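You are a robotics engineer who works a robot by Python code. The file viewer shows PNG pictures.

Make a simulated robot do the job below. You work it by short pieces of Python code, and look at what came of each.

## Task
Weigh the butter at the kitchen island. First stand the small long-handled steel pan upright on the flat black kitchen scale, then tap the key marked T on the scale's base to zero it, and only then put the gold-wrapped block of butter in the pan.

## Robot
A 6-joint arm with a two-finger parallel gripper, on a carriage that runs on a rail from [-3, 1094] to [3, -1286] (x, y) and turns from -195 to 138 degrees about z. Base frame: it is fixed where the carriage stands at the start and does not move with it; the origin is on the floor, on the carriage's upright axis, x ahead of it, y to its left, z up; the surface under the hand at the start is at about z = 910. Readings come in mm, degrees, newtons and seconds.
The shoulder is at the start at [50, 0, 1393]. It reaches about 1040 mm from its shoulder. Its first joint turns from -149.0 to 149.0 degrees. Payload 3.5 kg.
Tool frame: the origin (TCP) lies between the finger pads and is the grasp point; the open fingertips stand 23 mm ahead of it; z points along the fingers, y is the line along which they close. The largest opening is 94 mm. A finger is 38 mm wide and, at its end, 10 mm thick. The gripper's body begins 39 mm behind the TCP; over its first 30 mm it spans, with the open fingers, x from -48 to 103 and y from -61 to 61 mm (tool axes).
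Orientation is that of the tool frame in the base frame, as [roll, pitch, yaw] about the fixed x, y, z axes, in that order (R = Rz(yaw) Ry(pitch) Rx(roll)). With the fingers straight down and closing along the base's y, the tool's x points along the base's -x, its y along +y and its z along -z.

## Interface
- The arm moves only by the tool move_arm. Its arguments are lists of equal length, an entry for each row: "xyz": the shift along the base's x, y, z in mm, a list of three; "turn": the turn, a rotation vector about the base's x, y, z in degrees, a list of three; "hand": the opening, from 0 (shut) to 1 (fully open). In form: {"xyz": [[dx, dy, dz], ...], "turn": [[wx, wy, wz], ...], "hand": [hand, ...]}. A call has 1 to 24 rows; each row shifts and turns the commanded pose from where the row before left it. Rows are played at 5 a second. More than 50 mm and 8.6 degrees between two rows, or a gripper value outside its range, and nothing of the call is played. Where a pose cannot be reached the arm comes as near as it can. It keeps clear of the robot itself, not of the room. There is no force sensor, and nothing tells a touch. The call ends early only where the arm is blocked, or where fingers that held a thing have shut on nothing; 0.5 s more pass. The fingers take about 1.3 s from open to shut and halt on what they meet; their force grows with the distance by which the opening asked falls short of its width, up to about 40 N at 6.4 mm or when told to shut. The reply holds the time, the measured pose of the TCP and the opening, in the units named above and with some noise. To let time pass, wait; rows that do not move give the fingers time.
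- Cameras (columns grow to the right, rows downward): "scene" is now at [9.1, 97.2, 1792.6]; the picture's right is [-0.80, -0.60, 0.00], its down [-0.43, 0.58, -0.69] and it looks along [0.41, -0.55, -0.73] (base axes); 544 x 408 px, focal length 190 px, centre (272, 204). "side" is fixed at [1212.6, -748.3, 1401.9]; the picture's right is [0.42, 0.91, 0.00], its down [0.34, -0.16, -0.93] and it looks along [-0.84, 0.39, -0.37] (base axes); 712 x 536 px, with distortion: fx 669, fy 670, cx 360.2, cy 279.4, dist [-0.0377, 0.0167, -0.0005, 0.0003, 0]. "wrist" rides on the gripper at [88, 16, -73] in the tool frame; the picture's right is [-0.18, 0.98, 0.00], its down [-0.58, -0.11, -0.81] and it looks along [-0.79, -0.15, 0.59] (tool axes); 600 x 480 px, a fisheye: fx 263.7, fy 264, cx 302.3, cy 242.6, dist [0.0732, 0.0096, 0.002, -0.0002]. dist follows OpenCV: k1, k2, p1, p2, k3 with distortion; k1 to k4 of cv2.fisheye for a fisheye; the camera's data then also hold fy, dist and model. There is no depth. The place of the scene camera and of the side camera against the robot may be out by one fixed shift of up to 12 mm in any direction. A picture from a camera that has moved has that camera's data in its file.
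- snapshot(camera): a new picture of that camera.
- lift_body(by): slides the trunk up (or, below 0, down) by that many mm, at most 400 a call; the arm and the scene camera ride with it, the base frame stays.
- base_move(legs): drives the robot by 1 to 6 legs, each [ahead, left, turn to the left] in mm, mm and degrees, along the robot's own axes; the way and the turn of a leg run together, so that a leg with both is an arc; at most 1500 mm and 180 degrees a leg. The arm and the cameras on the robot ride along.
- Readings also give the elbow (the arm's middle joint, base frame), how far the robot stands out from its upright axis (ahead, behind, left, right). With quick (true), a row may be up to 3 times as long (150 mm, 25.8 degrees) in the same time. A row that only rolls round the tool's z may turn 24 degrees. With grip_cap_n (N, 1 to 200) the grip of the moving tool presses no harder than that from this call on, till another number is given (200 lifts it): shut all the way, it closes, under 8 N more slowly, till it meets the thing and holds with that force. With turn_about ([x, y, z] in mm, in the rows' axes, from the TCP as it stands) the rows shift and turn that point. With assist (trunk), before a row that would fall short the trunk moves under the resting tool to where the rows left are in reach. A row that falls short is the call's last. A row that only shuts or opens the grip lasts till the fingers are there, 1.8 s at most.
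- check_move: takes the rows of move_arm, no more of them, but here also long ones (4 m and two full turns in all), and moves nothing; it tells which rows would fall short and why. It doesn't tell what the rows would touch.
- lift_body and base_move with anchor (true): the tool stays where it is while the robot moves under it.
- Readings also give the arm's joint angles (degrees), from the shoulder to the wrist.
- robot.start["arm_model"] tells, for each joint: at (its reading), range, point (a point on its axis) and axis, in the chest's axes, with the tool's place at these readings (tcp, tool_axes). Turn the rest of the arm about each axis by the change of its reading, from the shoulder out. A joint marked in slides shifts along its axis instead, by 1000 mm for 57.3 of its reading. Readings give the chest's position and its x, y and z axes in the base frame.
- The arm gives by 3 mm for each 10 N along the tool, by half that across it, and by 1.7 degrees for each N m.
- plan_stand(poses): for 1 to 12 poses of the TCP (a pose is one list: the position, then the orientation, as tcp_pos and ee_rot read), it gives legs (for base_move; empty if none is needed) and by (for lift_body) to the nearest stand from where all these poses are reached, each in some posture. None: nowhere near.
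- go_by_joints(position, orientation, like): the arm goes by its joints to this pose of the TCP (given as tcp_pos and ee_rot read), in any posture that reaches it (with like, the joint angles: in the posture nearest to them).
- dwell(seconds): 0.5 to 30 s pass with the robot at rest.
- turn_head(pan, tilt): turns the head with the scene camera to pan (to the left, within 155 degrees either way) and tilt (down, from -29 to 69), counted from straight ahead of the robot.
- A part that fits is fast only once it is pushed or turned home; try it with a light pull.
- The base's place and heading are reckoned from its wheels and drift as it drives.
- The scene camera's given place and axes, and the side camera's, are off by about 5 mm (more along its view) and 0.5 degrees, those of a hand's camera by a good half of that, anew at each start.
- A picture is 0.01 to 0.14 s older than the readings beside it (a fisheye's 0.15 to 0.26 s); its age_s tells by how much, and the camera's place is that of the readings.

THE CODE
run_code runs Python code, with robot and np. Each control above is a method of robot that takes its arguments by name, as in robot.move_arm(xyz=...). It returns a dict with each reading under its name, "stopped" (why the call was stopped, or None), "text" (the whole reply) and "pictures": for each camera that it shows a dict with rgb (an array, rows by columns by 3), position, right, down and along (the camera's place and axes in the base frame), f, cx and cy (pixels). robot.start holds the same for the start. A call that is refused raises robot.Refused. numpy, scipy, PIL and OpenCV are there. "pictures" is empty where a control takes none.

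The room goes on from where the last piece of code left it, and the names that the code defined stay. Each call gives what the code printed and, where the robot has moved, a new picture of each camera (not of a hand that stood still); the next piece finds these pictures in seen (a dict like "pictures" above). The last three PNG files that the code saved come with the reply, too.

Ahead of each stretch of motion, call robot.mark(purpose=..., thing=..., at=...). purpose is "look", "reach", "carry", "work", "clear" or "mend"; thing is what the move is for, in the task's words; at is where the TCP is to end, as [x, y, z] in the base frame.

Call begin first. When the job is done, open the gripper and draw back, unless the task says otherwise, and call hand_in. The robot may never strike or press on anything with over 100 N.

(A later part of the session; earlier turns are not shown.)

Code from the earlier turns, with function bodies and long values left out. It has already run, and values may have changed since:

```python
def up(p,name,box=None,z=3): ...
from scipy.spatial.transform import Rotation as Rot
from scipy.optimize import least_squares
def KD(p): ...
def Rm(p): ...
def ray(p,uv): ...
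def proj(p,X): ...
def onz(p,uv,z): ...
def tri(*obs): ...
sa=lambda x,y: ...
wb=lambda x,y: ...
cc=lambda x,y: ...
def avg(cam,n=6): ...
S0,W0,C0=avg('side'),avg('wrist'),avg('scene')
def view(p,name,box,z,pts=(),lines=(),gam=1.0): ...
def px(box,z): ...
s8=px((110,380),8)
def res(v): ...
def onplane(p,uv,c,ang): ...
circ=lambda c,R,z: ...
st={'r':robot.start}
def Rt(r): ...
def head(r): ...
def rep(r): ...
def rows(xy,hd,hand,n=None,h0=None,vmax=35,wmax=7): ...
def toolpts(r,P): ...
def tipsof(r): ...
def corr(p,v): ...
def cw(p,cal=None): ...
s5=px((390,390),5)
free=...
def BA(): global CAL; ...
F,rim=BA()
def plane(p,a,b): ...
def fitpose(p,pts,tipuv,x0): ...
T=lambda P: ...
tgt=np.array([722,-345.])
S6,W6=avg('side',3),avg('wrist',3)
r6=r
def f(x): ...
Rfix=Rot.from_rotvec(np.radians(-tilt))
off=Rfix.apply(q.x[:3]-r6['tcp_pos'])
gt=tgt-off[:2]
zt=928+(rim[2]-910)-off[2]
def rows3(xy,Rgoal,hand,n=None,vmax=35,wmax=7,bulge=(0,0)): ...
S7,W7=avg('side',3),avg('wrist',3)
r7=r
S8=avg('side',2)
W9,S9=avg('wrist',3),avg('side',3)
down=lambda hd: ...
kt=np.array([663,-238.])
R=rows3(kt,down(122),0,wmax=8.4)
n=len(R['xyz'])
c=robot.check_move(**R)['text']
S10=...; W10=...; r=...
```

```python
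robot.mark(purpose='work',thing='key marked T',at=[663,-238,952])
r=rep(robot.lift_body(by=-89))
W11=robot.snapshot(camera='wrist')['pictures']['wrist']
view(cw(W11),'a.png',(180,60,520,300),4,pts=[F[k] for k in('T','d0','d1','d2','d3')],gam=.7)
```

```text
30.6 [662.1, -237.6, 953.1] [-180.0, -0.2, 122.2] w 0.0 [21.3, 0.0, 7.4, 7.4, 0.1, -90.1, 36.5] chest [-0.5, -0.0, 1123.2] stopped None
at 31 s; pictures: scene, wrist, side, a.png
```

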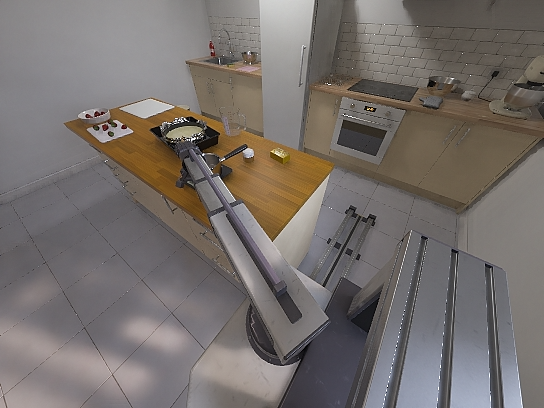

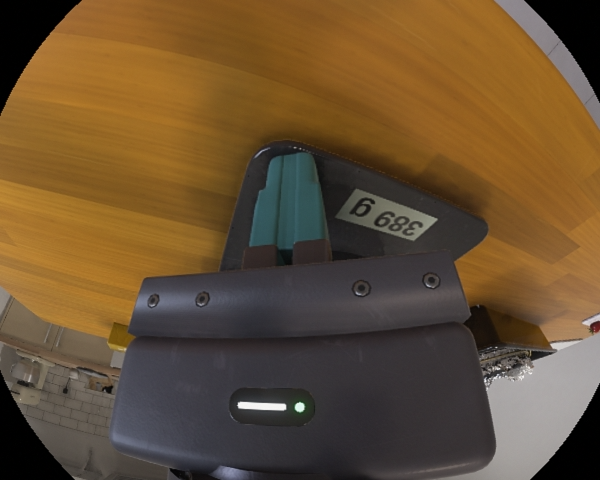

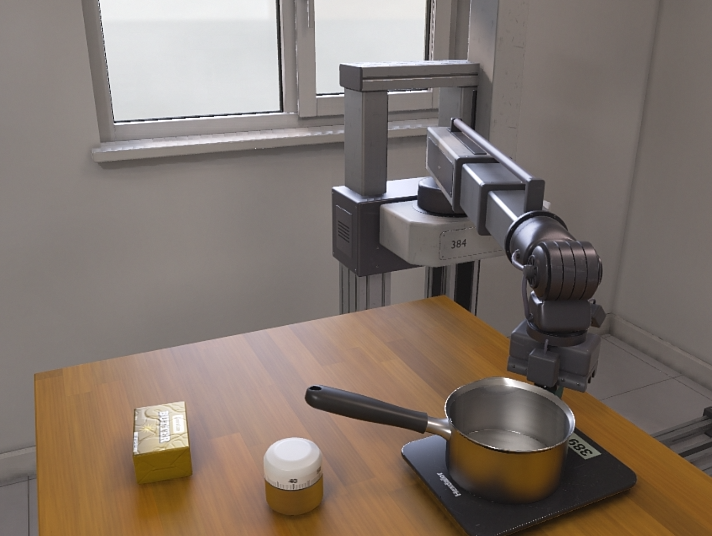

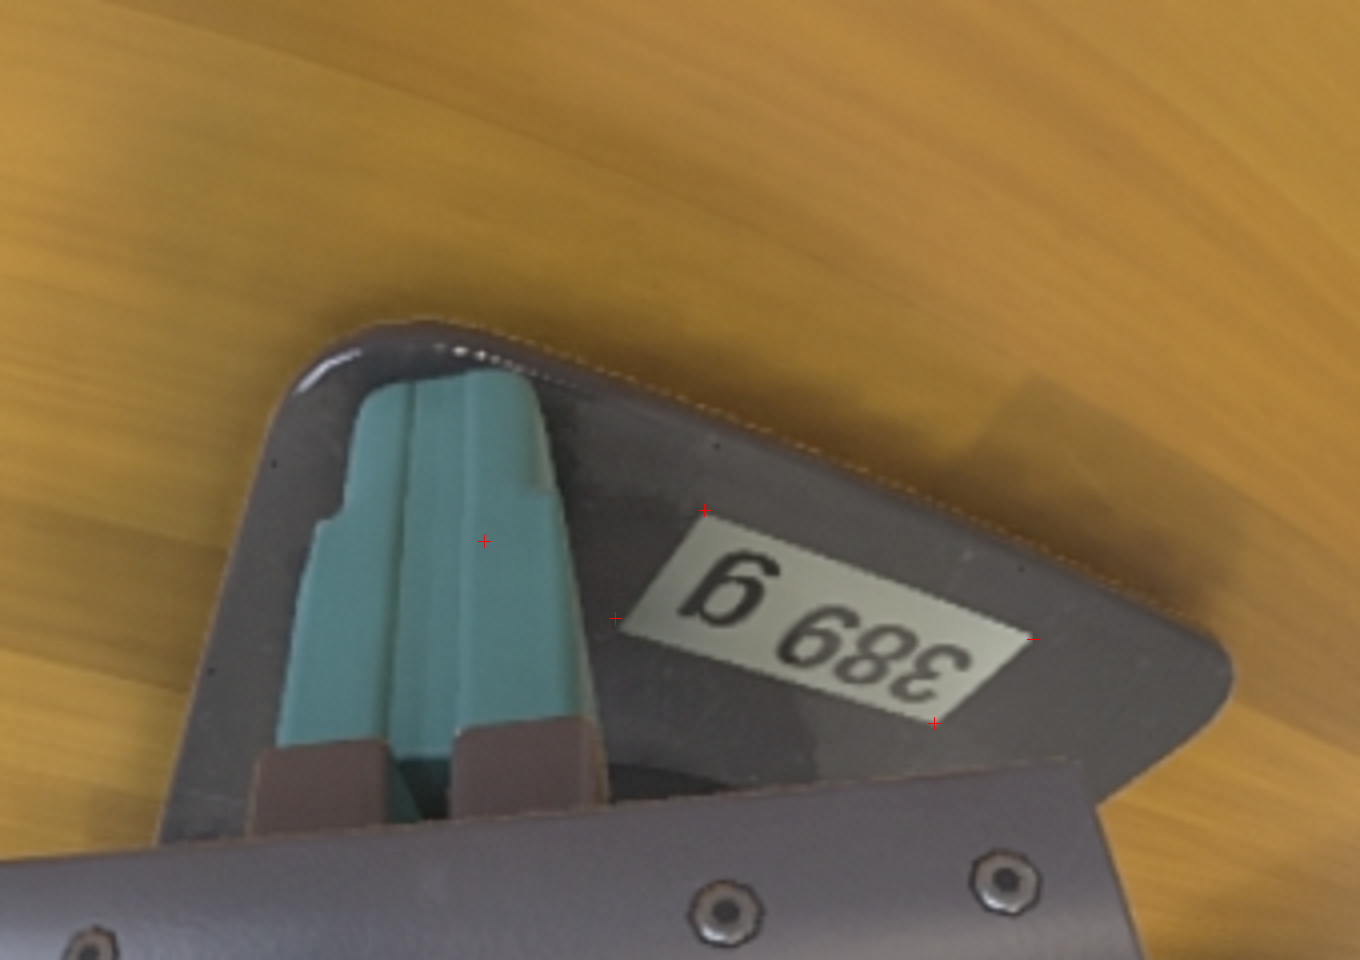

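```python
for i in range(3):
    s_=robot.snapshot(camera='wrist'); print({k:v for k,v in s_.items() if k not in('pictures','text')},s_['pictures']['wrist']['position'])
W11=avg('wrist',4); S11=avg('side',4); r11=r
a10=px((150,20),4); a11=px((180,60),4)
c10=[a10(*q) for q in[(696,459),(749,358),(1004,477),(944,561)]]; c11=[a11(*q) for q in[(619,631),(704,515),(1033,637),(938,724)]]
for k,a,b in zip(('d0','d1','d2','d3'),c10,c11): print(k,F[k],tri((cw(W10),a),(cw(W11),b)),tri((cw(W10),a),(cw(S0),free[k][0][1])),tri((cw(W11),b),(cw(S0),free[k][0][1])))
print('T',tri((cw(W10),a10(605,372)),(cw(S0),s5(775,135))))
view(cw(S0),'a.png',(525,400,570,435),24,gam=.5)
view(cw(W11),'b.png',(180,60,520,300),4,gam=.7)
```

```text
{'stopped': None, 'taken': ''} [ 630.4 -155.2 1027.3]
{'stopped': None, 'taken': ''} [ 630.4 -155.2 1027.3]
{'stopped': None, 'taken': ''} [ 630.4 -155.2 1027.3]
d0 [ 690.2 -253.   927.2] (array([ 688.6, -251. ,  932. ]), array([0.7, 0.7])) (array([ 689.9, -253.3,  927.4]), array([0.7, 0.7])) (array([ 691.5, -254.1,  928.4]), array([0.2, 0.2]))
d1 [ 690.7 -229.2  928.3] (array([ 688.1, -227.1,  932.6]), array([0.7, 0.7])) (array([ 689.6, -229. ,  927.6]), array([0.6, 0.6])) (array([ 691. , -229.6,  928.5]), array([0., 0.]))
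d2 [ 751.8 -229.8  928.7] (array([ 747.8, -228.1,  931.4]), array([0.8, 0.8])) (array([ 750.3, -229.7,  927.7]), array([0.8, 0.8])) (array([ 751.6, -229.7,  928.4]), array([0.1, 0.1]))
d3 [ 751.8 -253.8  928.2] (array([ 748.9, -251.8,  931. ]), array([0.8, 0.8])) (array([ 751. , -253.6,  927.7]), array([0.7, 0.7])) (array([ 752.3, -253.7,  928.5]), array([0.2, 0.2]))
T (array([ 665.1, -241.6,  929.8]), array([0.1, 0.1]))
at 31 s; pictures: a.png, b.png
```

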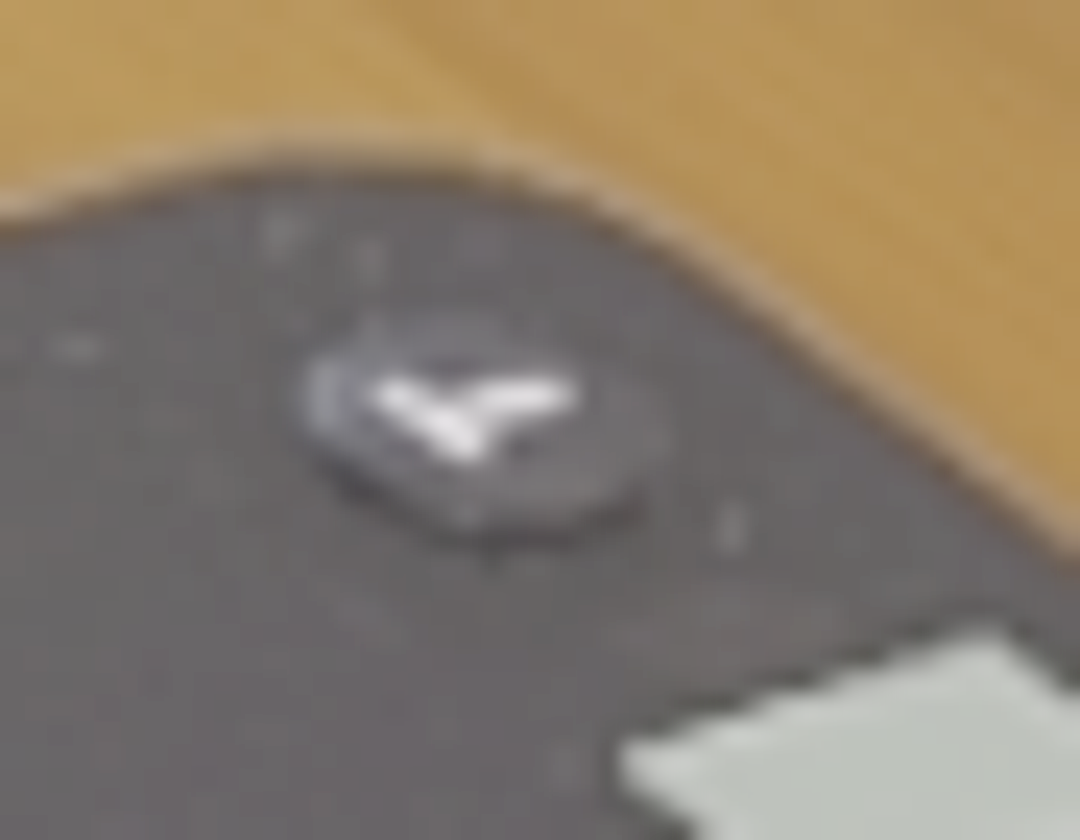

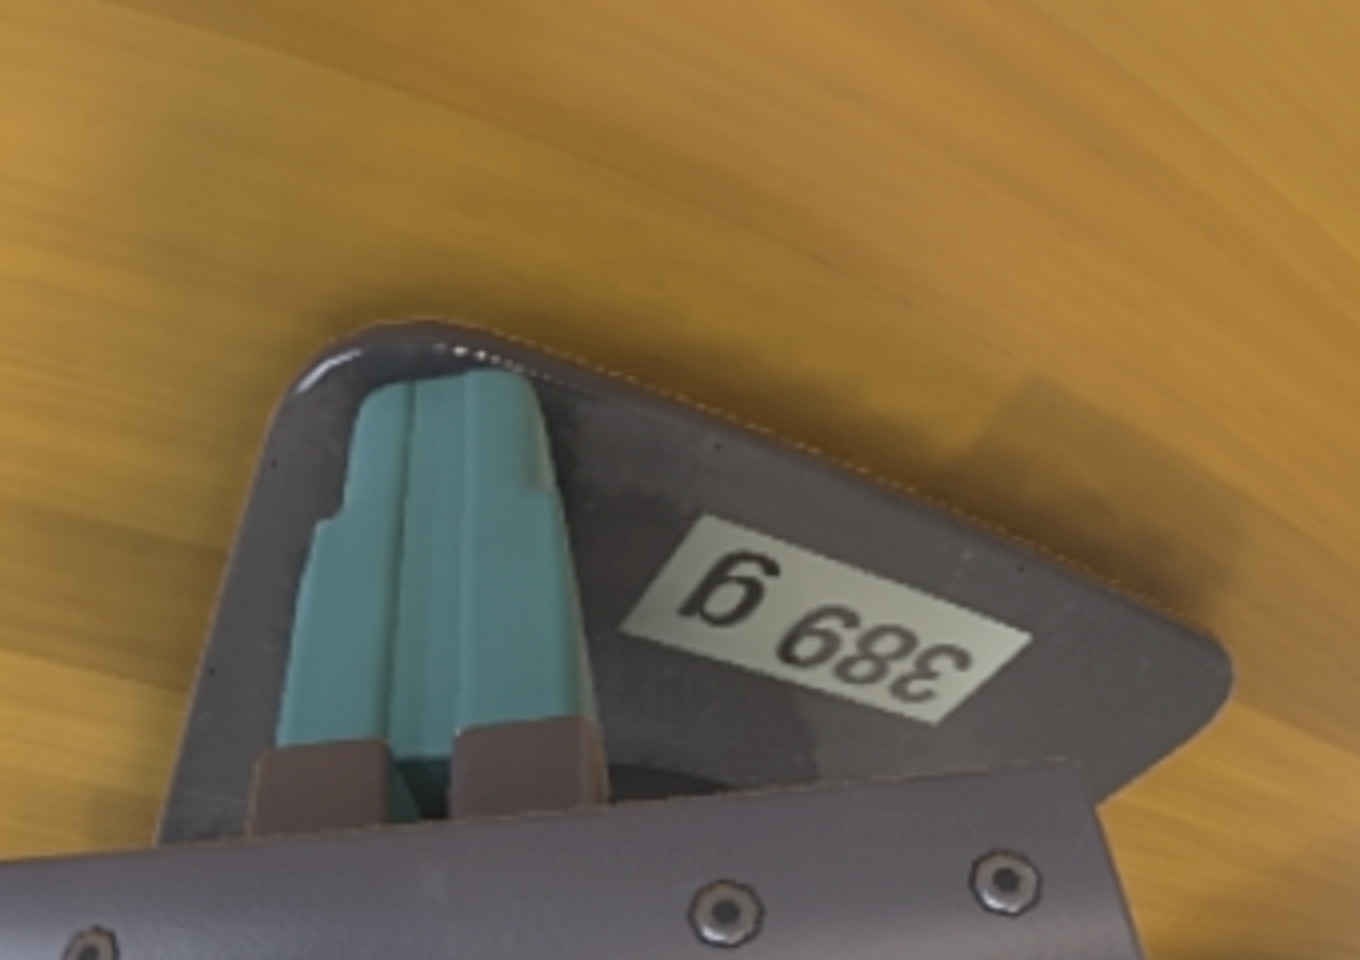

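```python
r=rep(robot.lift_body(by=-2.5)); print(r['text'])
W12=robot.snapshot(camera='wrist')['pictures']['wrist']; print(W12['position'])
view(cw(W12),'a.png',(180,60,520,300),4,gam=.7)
```

```text
31.3 [662.7, -237.5, 950.7] [179.9, 0.2, 122.3] w 0.0 [21.3, 0.0, 7.4, 7.4, 0.1, -89.8, 36.5] chest [-1.4, 1.4, 1121.9] stopped None
time_s: 31.3
tcp_pos: [662.7, -237.5, 950.7]
ee_rot: [179.9, 0.2, 122.3]
gripper_width: 0.0
joint angles: [21.3, 0.0, 7.4, 7.4, 0.1, -89.8, 36.5]
elbow: [569.5, -200.7, 1120.0]
trunk travel left (down, up): [-647.0, 323.0]
robot x, y, heading: [3.1, -4.5, 0.2]
stands out: [717.0, 218.0, 1304.0, 1496.0]
chest position: [-1.4, 1.4, 1121.9]
chest axes: [[1.0, 0.0, 0.0016], [0.0, 1.0, -0.0006], [-0.0016, 0.0006, 1.0]]
head pan, tilt: [-53.4, 46.5]
[ 629.2 -155.7 1025.2]
at 31 s; pictures: scene, wrist, side, a.png
```

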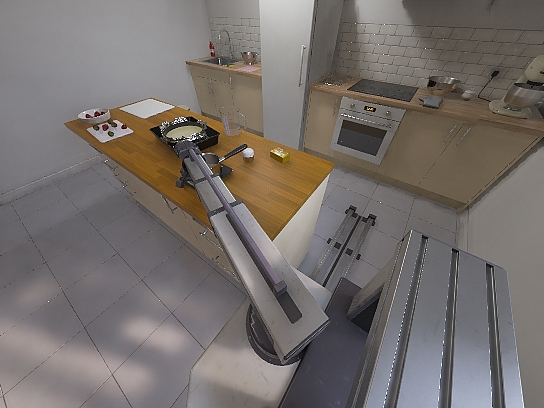

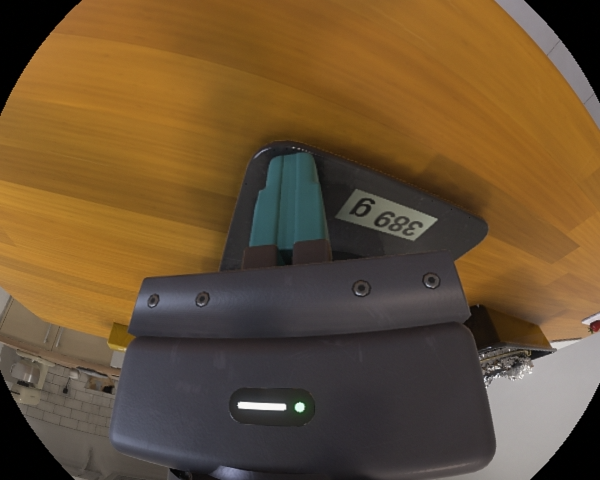

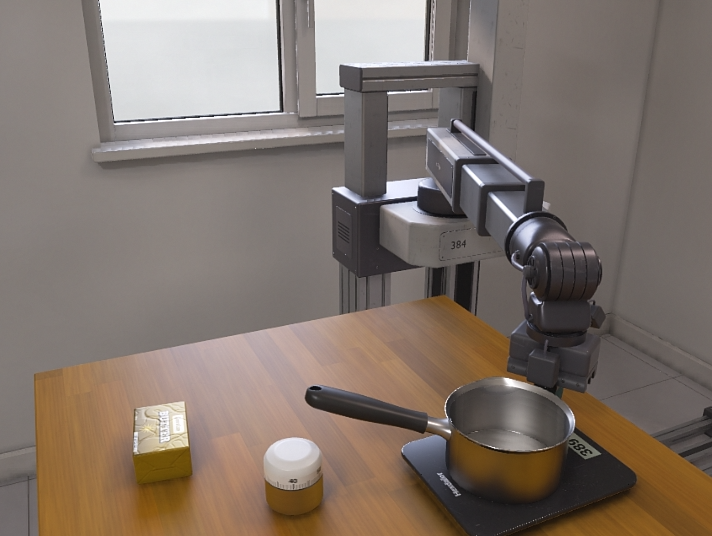

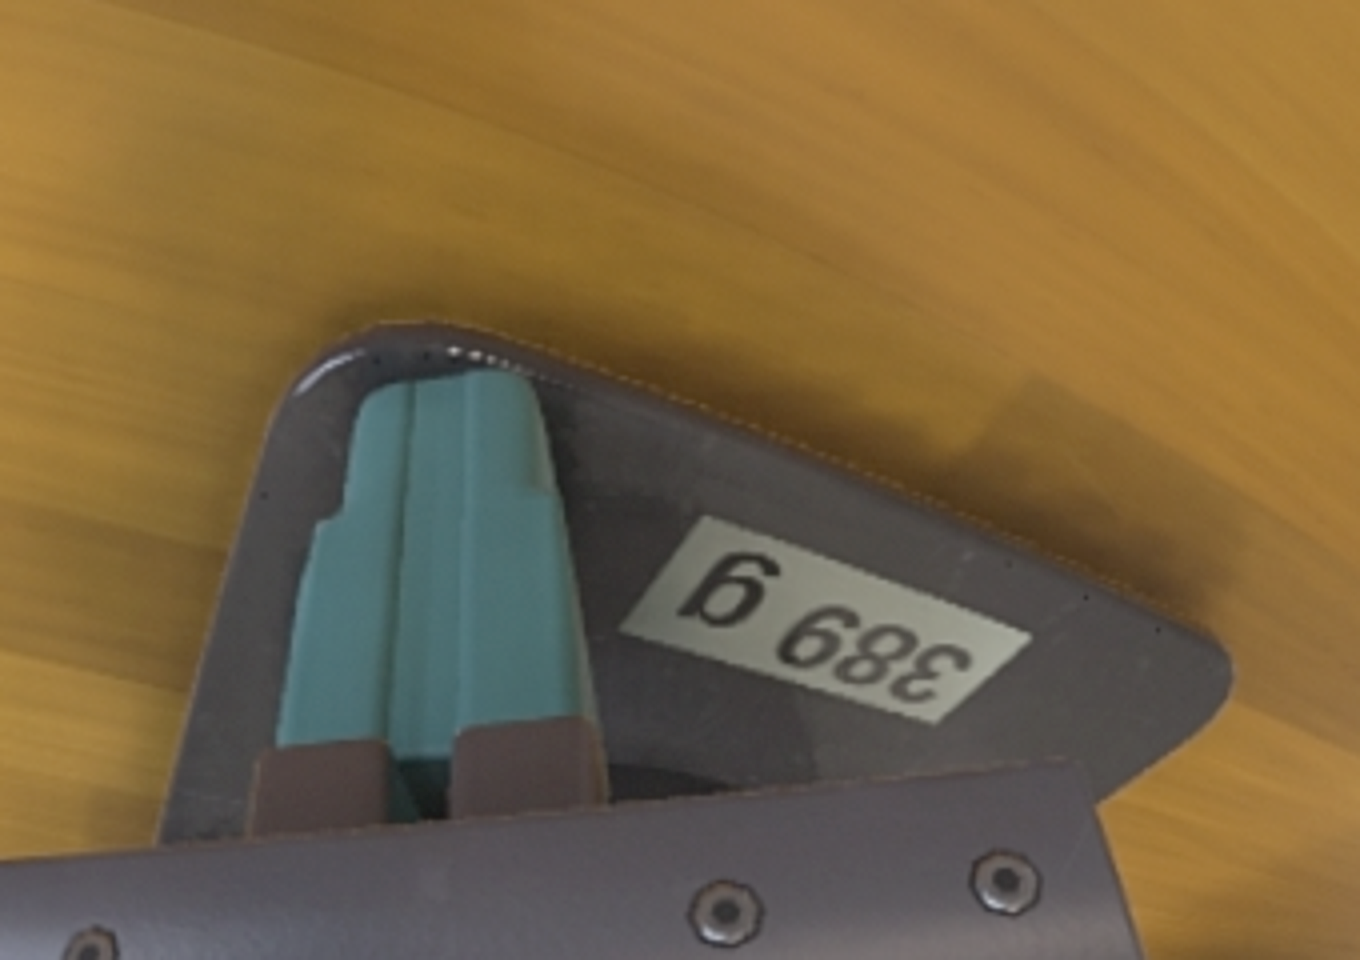

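```python
robot.mark(purpose='clear',thing='key marked T',at=[663,-238,1064])
r=rep(robot.lift_body(by=114))
W13=robot.snapshot(camera='wrist')['pictures']['wrist']
view(cw(W13),'a.png',(180,20,520,260),3,gam=.7)
```

```text
33.0 [662.6, -237.8, 1064.4] [180.0, -0.2, 122.2] w 0.0 [21.3, 0.0, 7.4, 7.4, 0.1, -90.2, 36.5] chest [0.6, -0.5, 1237.6] stopped None
at 33 s; pictures: scene, wrist, side, a.png
```

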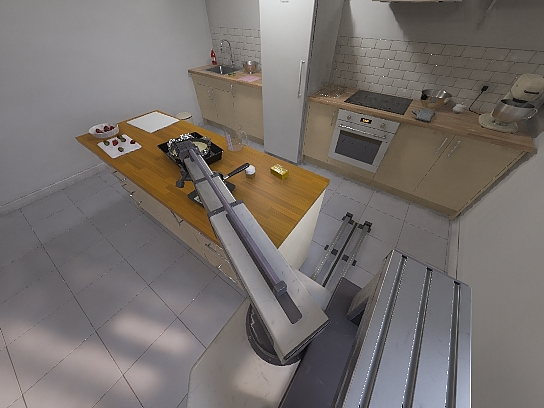

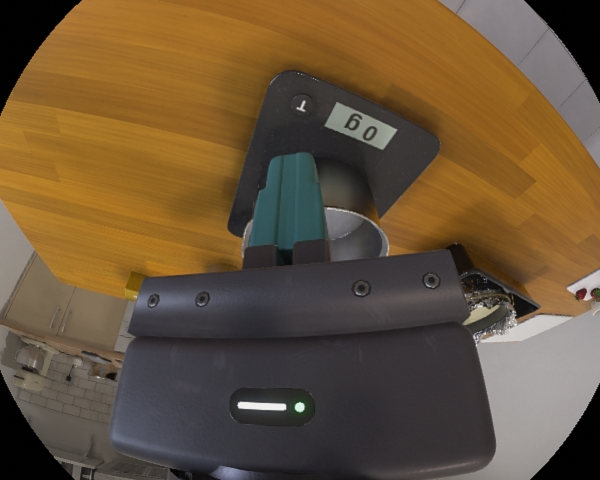

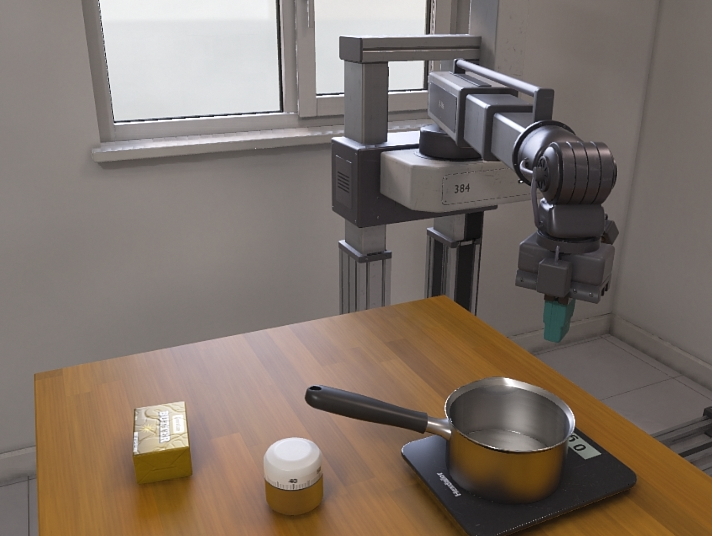

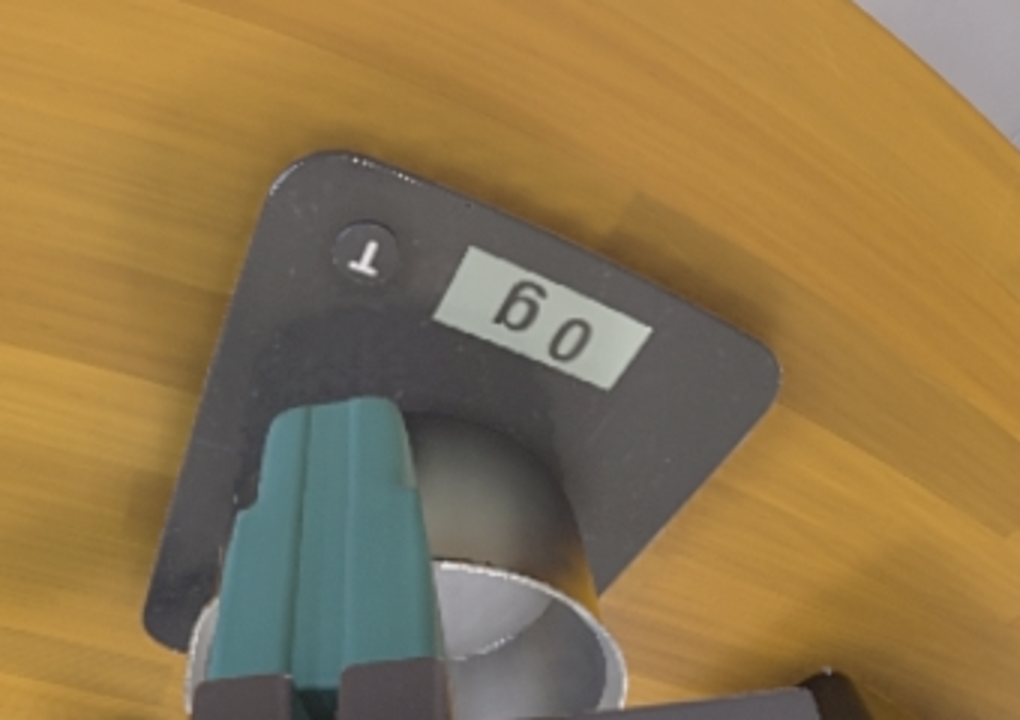

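```python
bq=[s8(*q) for q in[(200,228),(598,170),(630,532),(188,600)]]
B=np.array([onz(cw(S0),q,948.5) for q in bq]); bc=B.mean(0); ax=(B[0]+B[1]-B[2]-B[3])/2; bh=np.degrees(np.arctan2(ax[1],ax[0]))
print(B,bc,bh,np.linalg.norm(B-np.roll(B,1,0),axis=1))
R=rows3(bc,down(bh),1,vmax=45); c=robot.check_move(**R)['text']; print(len(R['xyz']),c)
if c.startswith('every'):
    robot.mark(purpose='reach',thing='gold-wrapped block of butter',at=[float(bc[0]),float(bc[1]),946])
    r=rep(robot.move_arm(**R))
    W14,S14=avg('wrist',4),avg('side',4); r14=r
    view(cw(W14),'a.png',(220,10,400,190),6,pts=[B])
    view(cw(S14),'b.png',(70,230,290,500),4,pts=list(tipsof(r))+[B])
```

```text
[[ 467.6 -705.6  948.5]
 [ 475.6 -646.9  948.5]
 [ 571.  -661.1  948.5]
 [ 562.1 -719.3  948.5]] [ 519.1 -683.2  948.5] 171.64018429603416 [95.5 59.2 96.4 58.9]
16 every row is in reach
36.7 [517.1, -682.8, 1063.6] [-179.9, 0.0, 171.3] w 93.8 [55.6, 0.0, 12.2, 12.2, 0.0, -89.8, -46.9] chest [-0.9, -0.7, 1235.6] stopped None
at 37 s; pictures: scene, wrist, side, a.png, b.png
```

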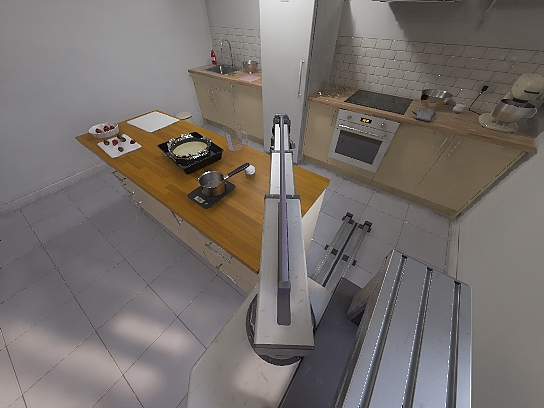

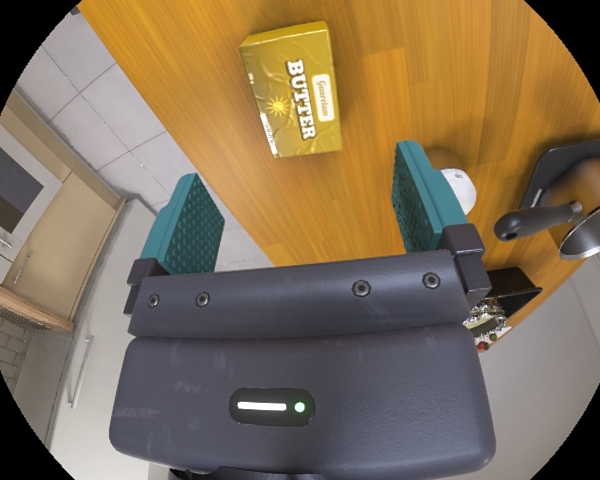

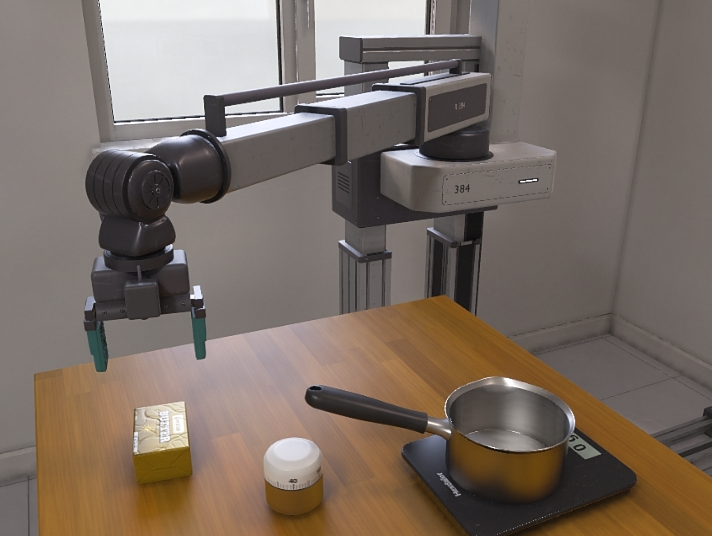

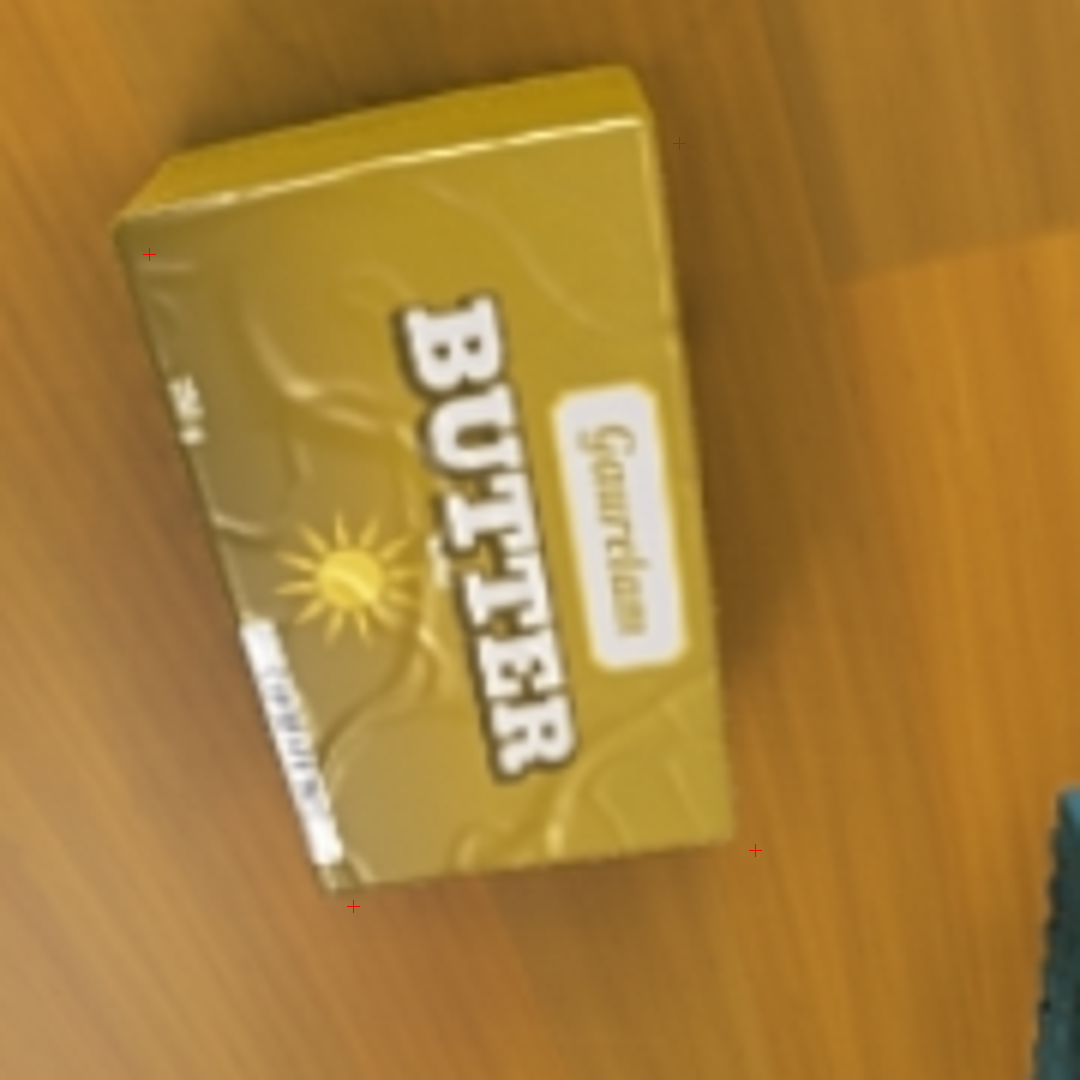

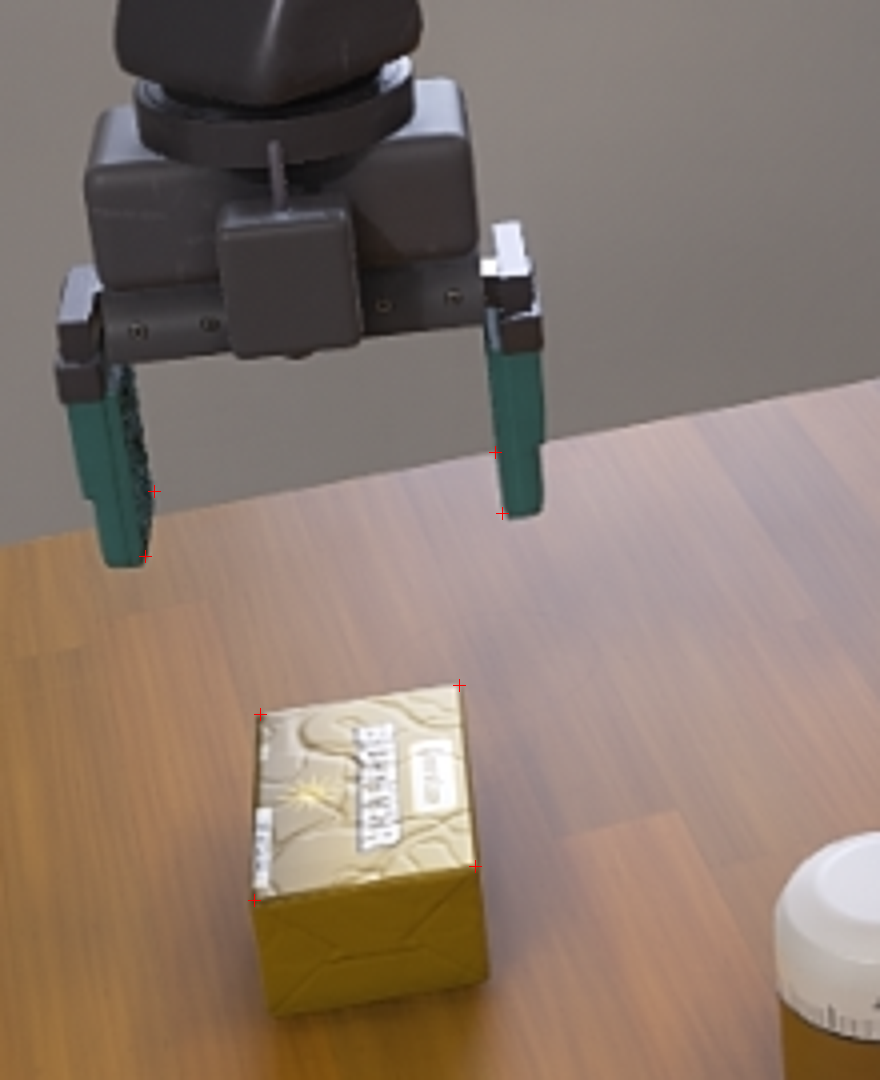

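```python
a14=px((220,10),6); bw=[a14(*q) for q in[(112,220),(652,116),(733,838),(328,892)]]
Bt=[tri((cw(S0),a),(cw(W14),b)) for a,b in zip(bq,bw)]; print(Bt)
B2=np.array([onz(cw(W14),b,947.5) for b in bw]); bc2=B2.mean(0); ax=(B2[0]+B2[1]-B2[2]-B2[3])/2; print(bc2,np.degrees(np.arctan2(ax[1],ax[0])),np.linalg.norm(B2-np.roll(B2,1,0),axis=1))
r=rep(robot.lift_body(by=-117))
rb=rep(robot.move_arm(xyz=[[0,0,0]],turn=[[0,0,0]],hand=[0],grip_cap_n=20))
Wb,Sb=avg('wrist',2),avg('side',2)
if 52<rb['gripper_width']<64:
    robot.mark(purpose='carry',thing='gold-wrapped block of butter',at=[722,-345,967])
    r=rep(robot.lift_body(by=135))
W15,S15=avg('wrist',4),avg('side',4); r15=r
d=np.array(r['tcp_pos'])-rb['tcp_pos']
view(cw(W15),'a.png',(150,0,450,280),4,pts=[B2+d,B2+d-[0,0,37.5]])
view(cw(S15),'b.png',(70,230,290,430),5,pts=[B2+d,B2+d-[0,0,37.5]])
```

```text
[(array([ 463. , -706.8,  946.3]), array([1.5, 1.5])), (array([ 472.5, -647.7,  946.6]), array([1.2, 1.2])), (array([ 569.1, -662.3,  947.2]), array([1.4, 1.4])), (array([ 559.4, -720.7,  947.2]), array([1.5, 1.5]))]
[ 515.7 -685.7  947.5] 171.45735292531072 [97.6 59.8 97.6 59.2]
38.6 [519.2, -682.4, 947.9] [-179.9, 0.0, 171.3] w 93.8 [55.5, 0.0, 12.2, 12.2, 0.0, -89.8, -46.8] chest [1.0, 0.8, 1120.5] stopped None
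40.5 [519.2, -682.5, 947.8] [-179.8, 0.1, 171.5] w 62.0 [55.5, 0.0, 12.2, 12.2, 0.0, -89.8, -47.0] chest [1.0, 0.8, 1120.4] stopped None
42.4 [518.9, -683.7, 1084.0] [-179.9, 0.1, 171.5] w 62.0 [55.5, 0.0, 12.2, 12.2, 0.0, -89.8, -47.0] chest [0.6, 0.3, 1255.4] stopped None
at 42 s; pictures: scene, wrist, side, a.png, b.png
```

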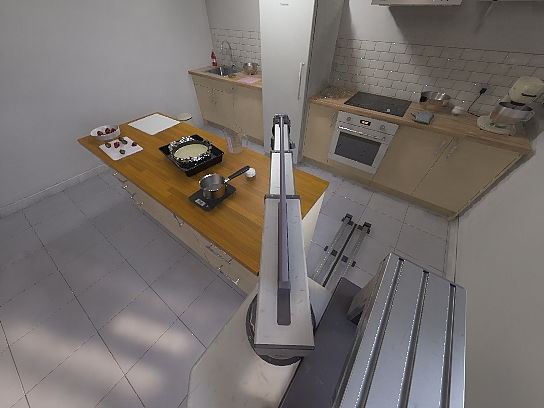

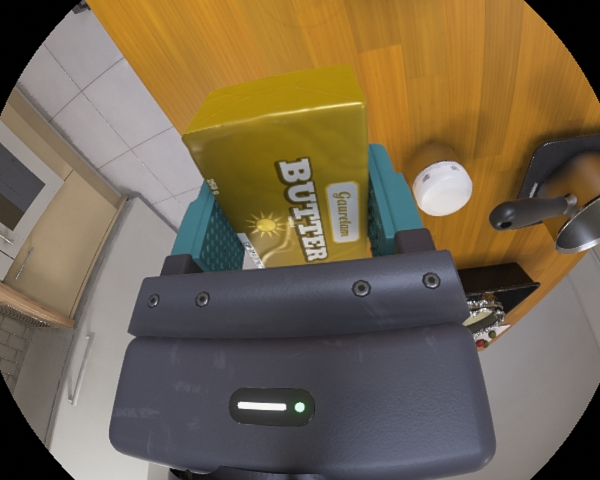

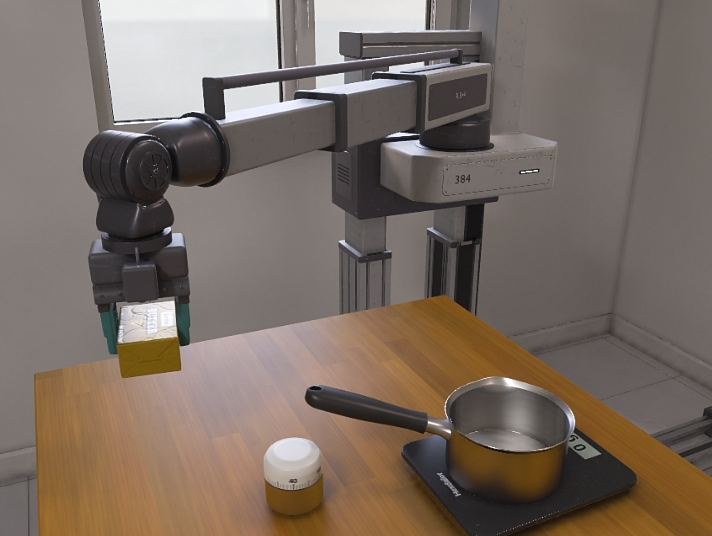

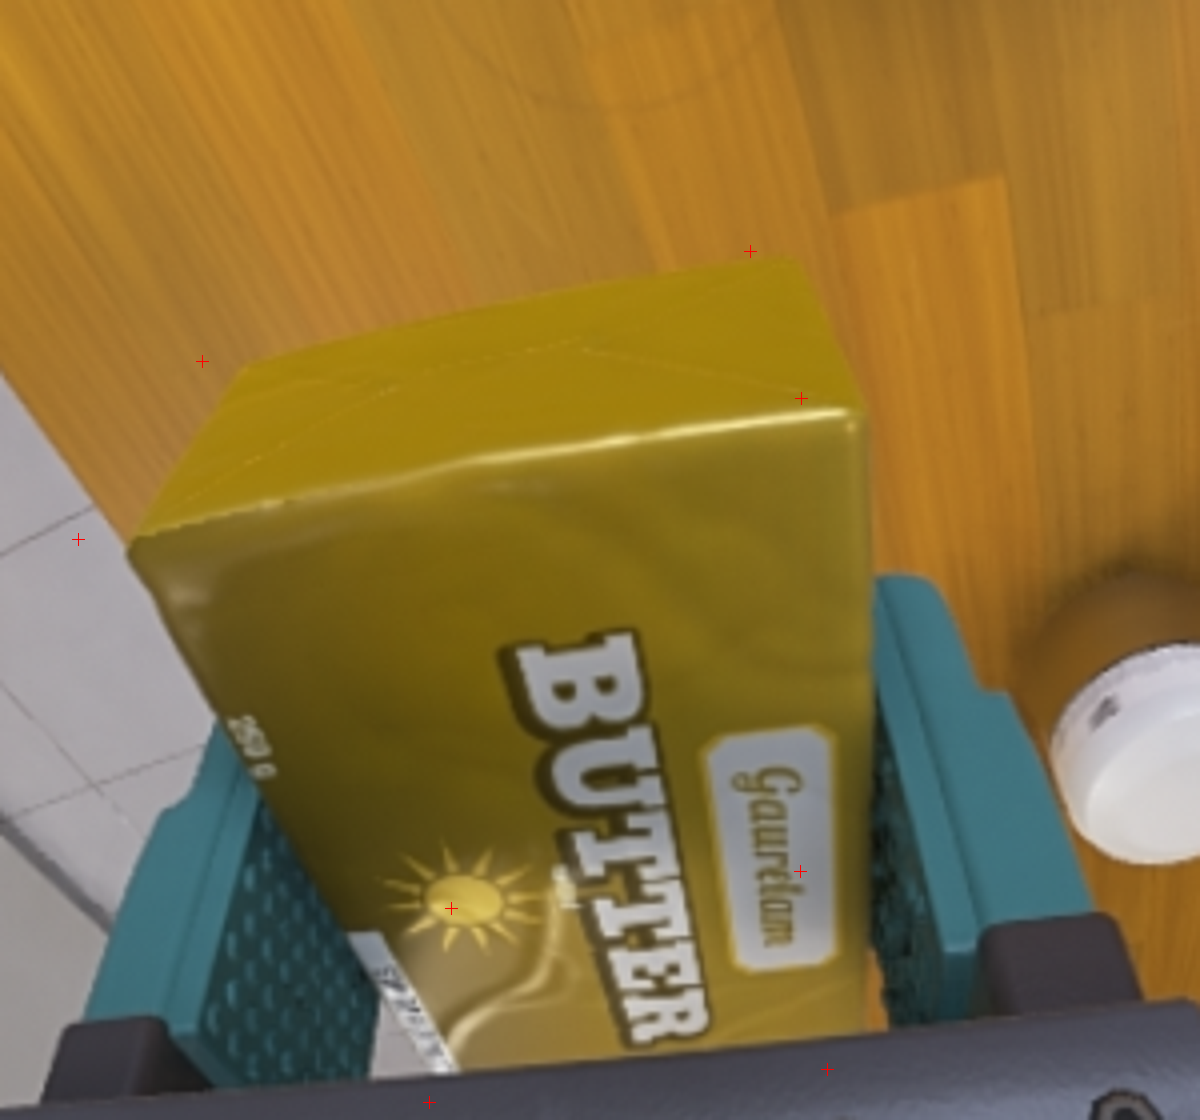

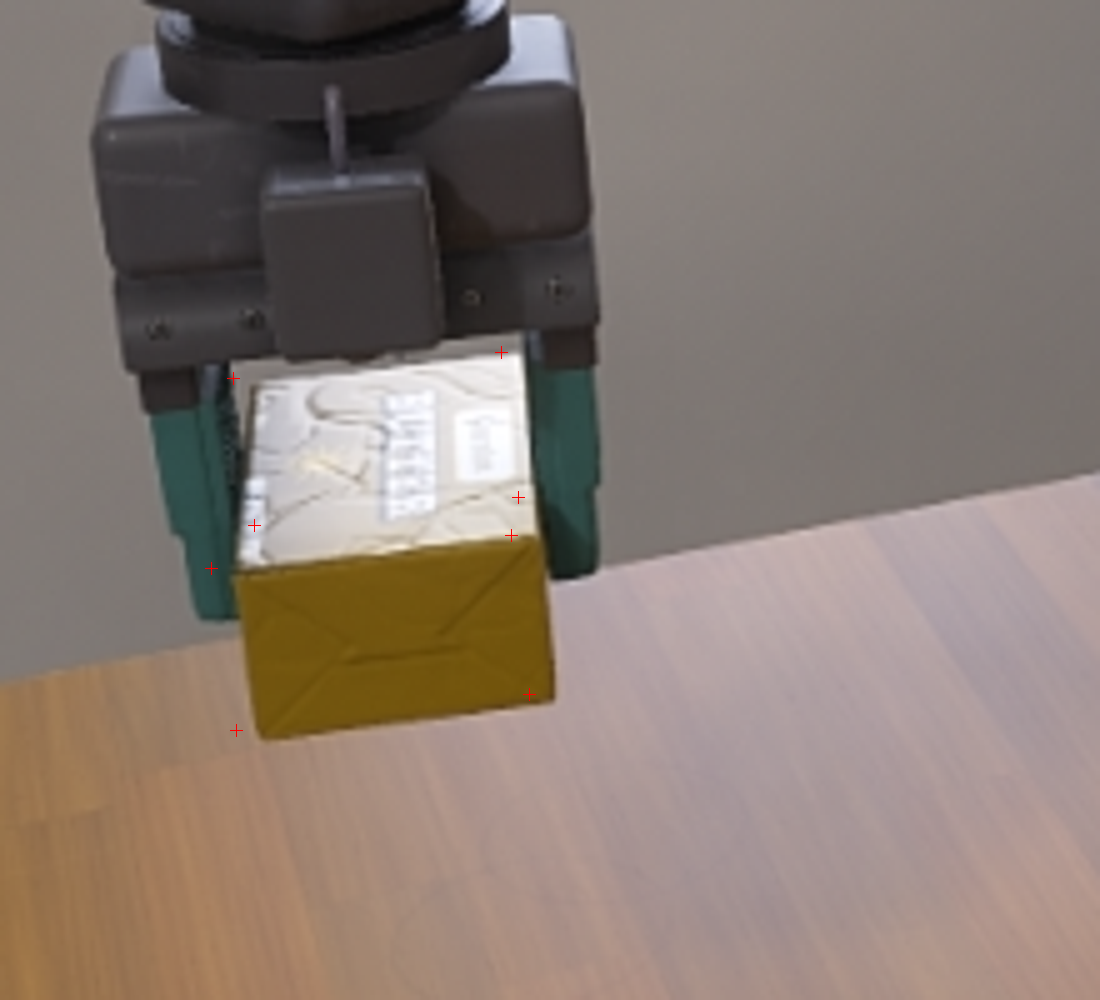

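```python
a15=px((150,0),4); s15=px((70,230),5); s10=px((380,300),4)
obsb=[(W15,a15(128,542),(1,-1,0)),(W15,a15(864,408),(1,1,0)),(W15,a15(243,366),(1,-1,1)),(W15,a15(793,255),(1,1,1)),
(S15,s15(252,383),(1,-1,0)),(S15,s15(521,354),(1,1,0)),(S15,s15(537,535),(-1,1,0)),(S15,s15(234,572),(-1,-1,0)),(S15,s15(259,742),(-1,-1,1)),(S15,s15(556,702),(-1,1,1))]
def bcorn(x,s): return x[:3]+Rot.from_rotvec(np.radians([0,x[6],0])).apply([s[0]*x[3]/2,s[1]*x[4]/2,s[2]*x[5]])
q=least_squares(lambda x:np.concatenate([proj(cw(p),toolpts(r15,bcorn(x,s)))[0]-uv for p,uv,s in obsb]),[0,0,0,98,60,38,0]); bx=q.x; print('butter in tool',bx,q.fun)
rs=[s10(*q) for q in[(259,430),(300,362),(285,495),(350,550),(450,592),(570,607),(690,590),(762,545),(783,490),(750,420),(660,358)]]
rw=[a10(*q) for q in[(348,970),(360,895),(403,845),(720,803),(820,822),(900,868),(950,930)]]
for sets in([(S10,rs)],[(S10,rs),(W10,rw)]):
    q=least_squares(lambda v:[np.hypot(*(onz(cw(p),uv,v[2])[:2]-v[:2]))-v[3] for p,qs in sets for uv in qs]+[v[2]-997.6],[722,-345,997.6,68.6]); print('pan',q.x,q.fun)
pan=q.x[:2]
bt=pan-Rt(r15).apply([bx[0],0,0])[:2]; print(bt)
R=rows3(bt,down(171.5),0,vmax=40); c=robot.check_move(**R)['text']; print(len(R['xyz']),c)
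if c.startswith('every') and np.linalg.norm(bt-tgt)<6:
    r=rep(robot.move_arm(**R))
    W16,S16=avg('wrist',4),avg('side',4); r16=r
    BC=lambda r:toolpts(r,[bcorn(bx,s) for s in[(1,1,1),(1,-1,1),(-1,-1,1),(-1,1,1),(1,1,1)]])
    view(cw(W16),'a.png',(150,0,450,280),4,pts=[BC(r)],lines=[circ(pan,68.6,997.6)])
    view(cw(S16),'b.png',(400,260,660,520),4,pts=[BC(r)],lines=[circ(pan,68.6,997.6)])
```

```text
butter in tool [ 0.8  0.8  0.4 98.7 60.5 38.7 -0.1] [ 0.5  0.9 -0.3 -0.7  0.4 -0.4  0.3 -0.1 -0.2 -0.4  0.3 -0.2 -0.1  0.4
 -0.8  0.  -0.8 -0.4 -0.3 -0. ]
pan [ 721.5 -344.5  997.6   69. ] [ 0.   0.2 -0.5 -0.2  0.6  0.   0.1 -0.1 -0.2 -0.2  0.3  0. ]
pan [ 718.  -343.5  995.9   69.4] [-1.4 -1.5 -1.4 -0.4  1.   1.1  1.6  1.5  1.3  0.8  0.5 -0.5  2.2  4.1
 -1.9 -1.6 -2.9 -2.3 -1.7]
[ 718.8 -343.6]
15 every row is in reach
45.9 [717.4, -343.0, 1083.0] [-180.0, -0.3, 171.4] w 62.0 [27.1, 0.0, 10.1, 10.1, -0.1, -90.3, -18.5] chest [1.8, -0.6, 1254.1] stopped None
at 46 s; pictures: scene, wrist, side, a.png, b.png
```

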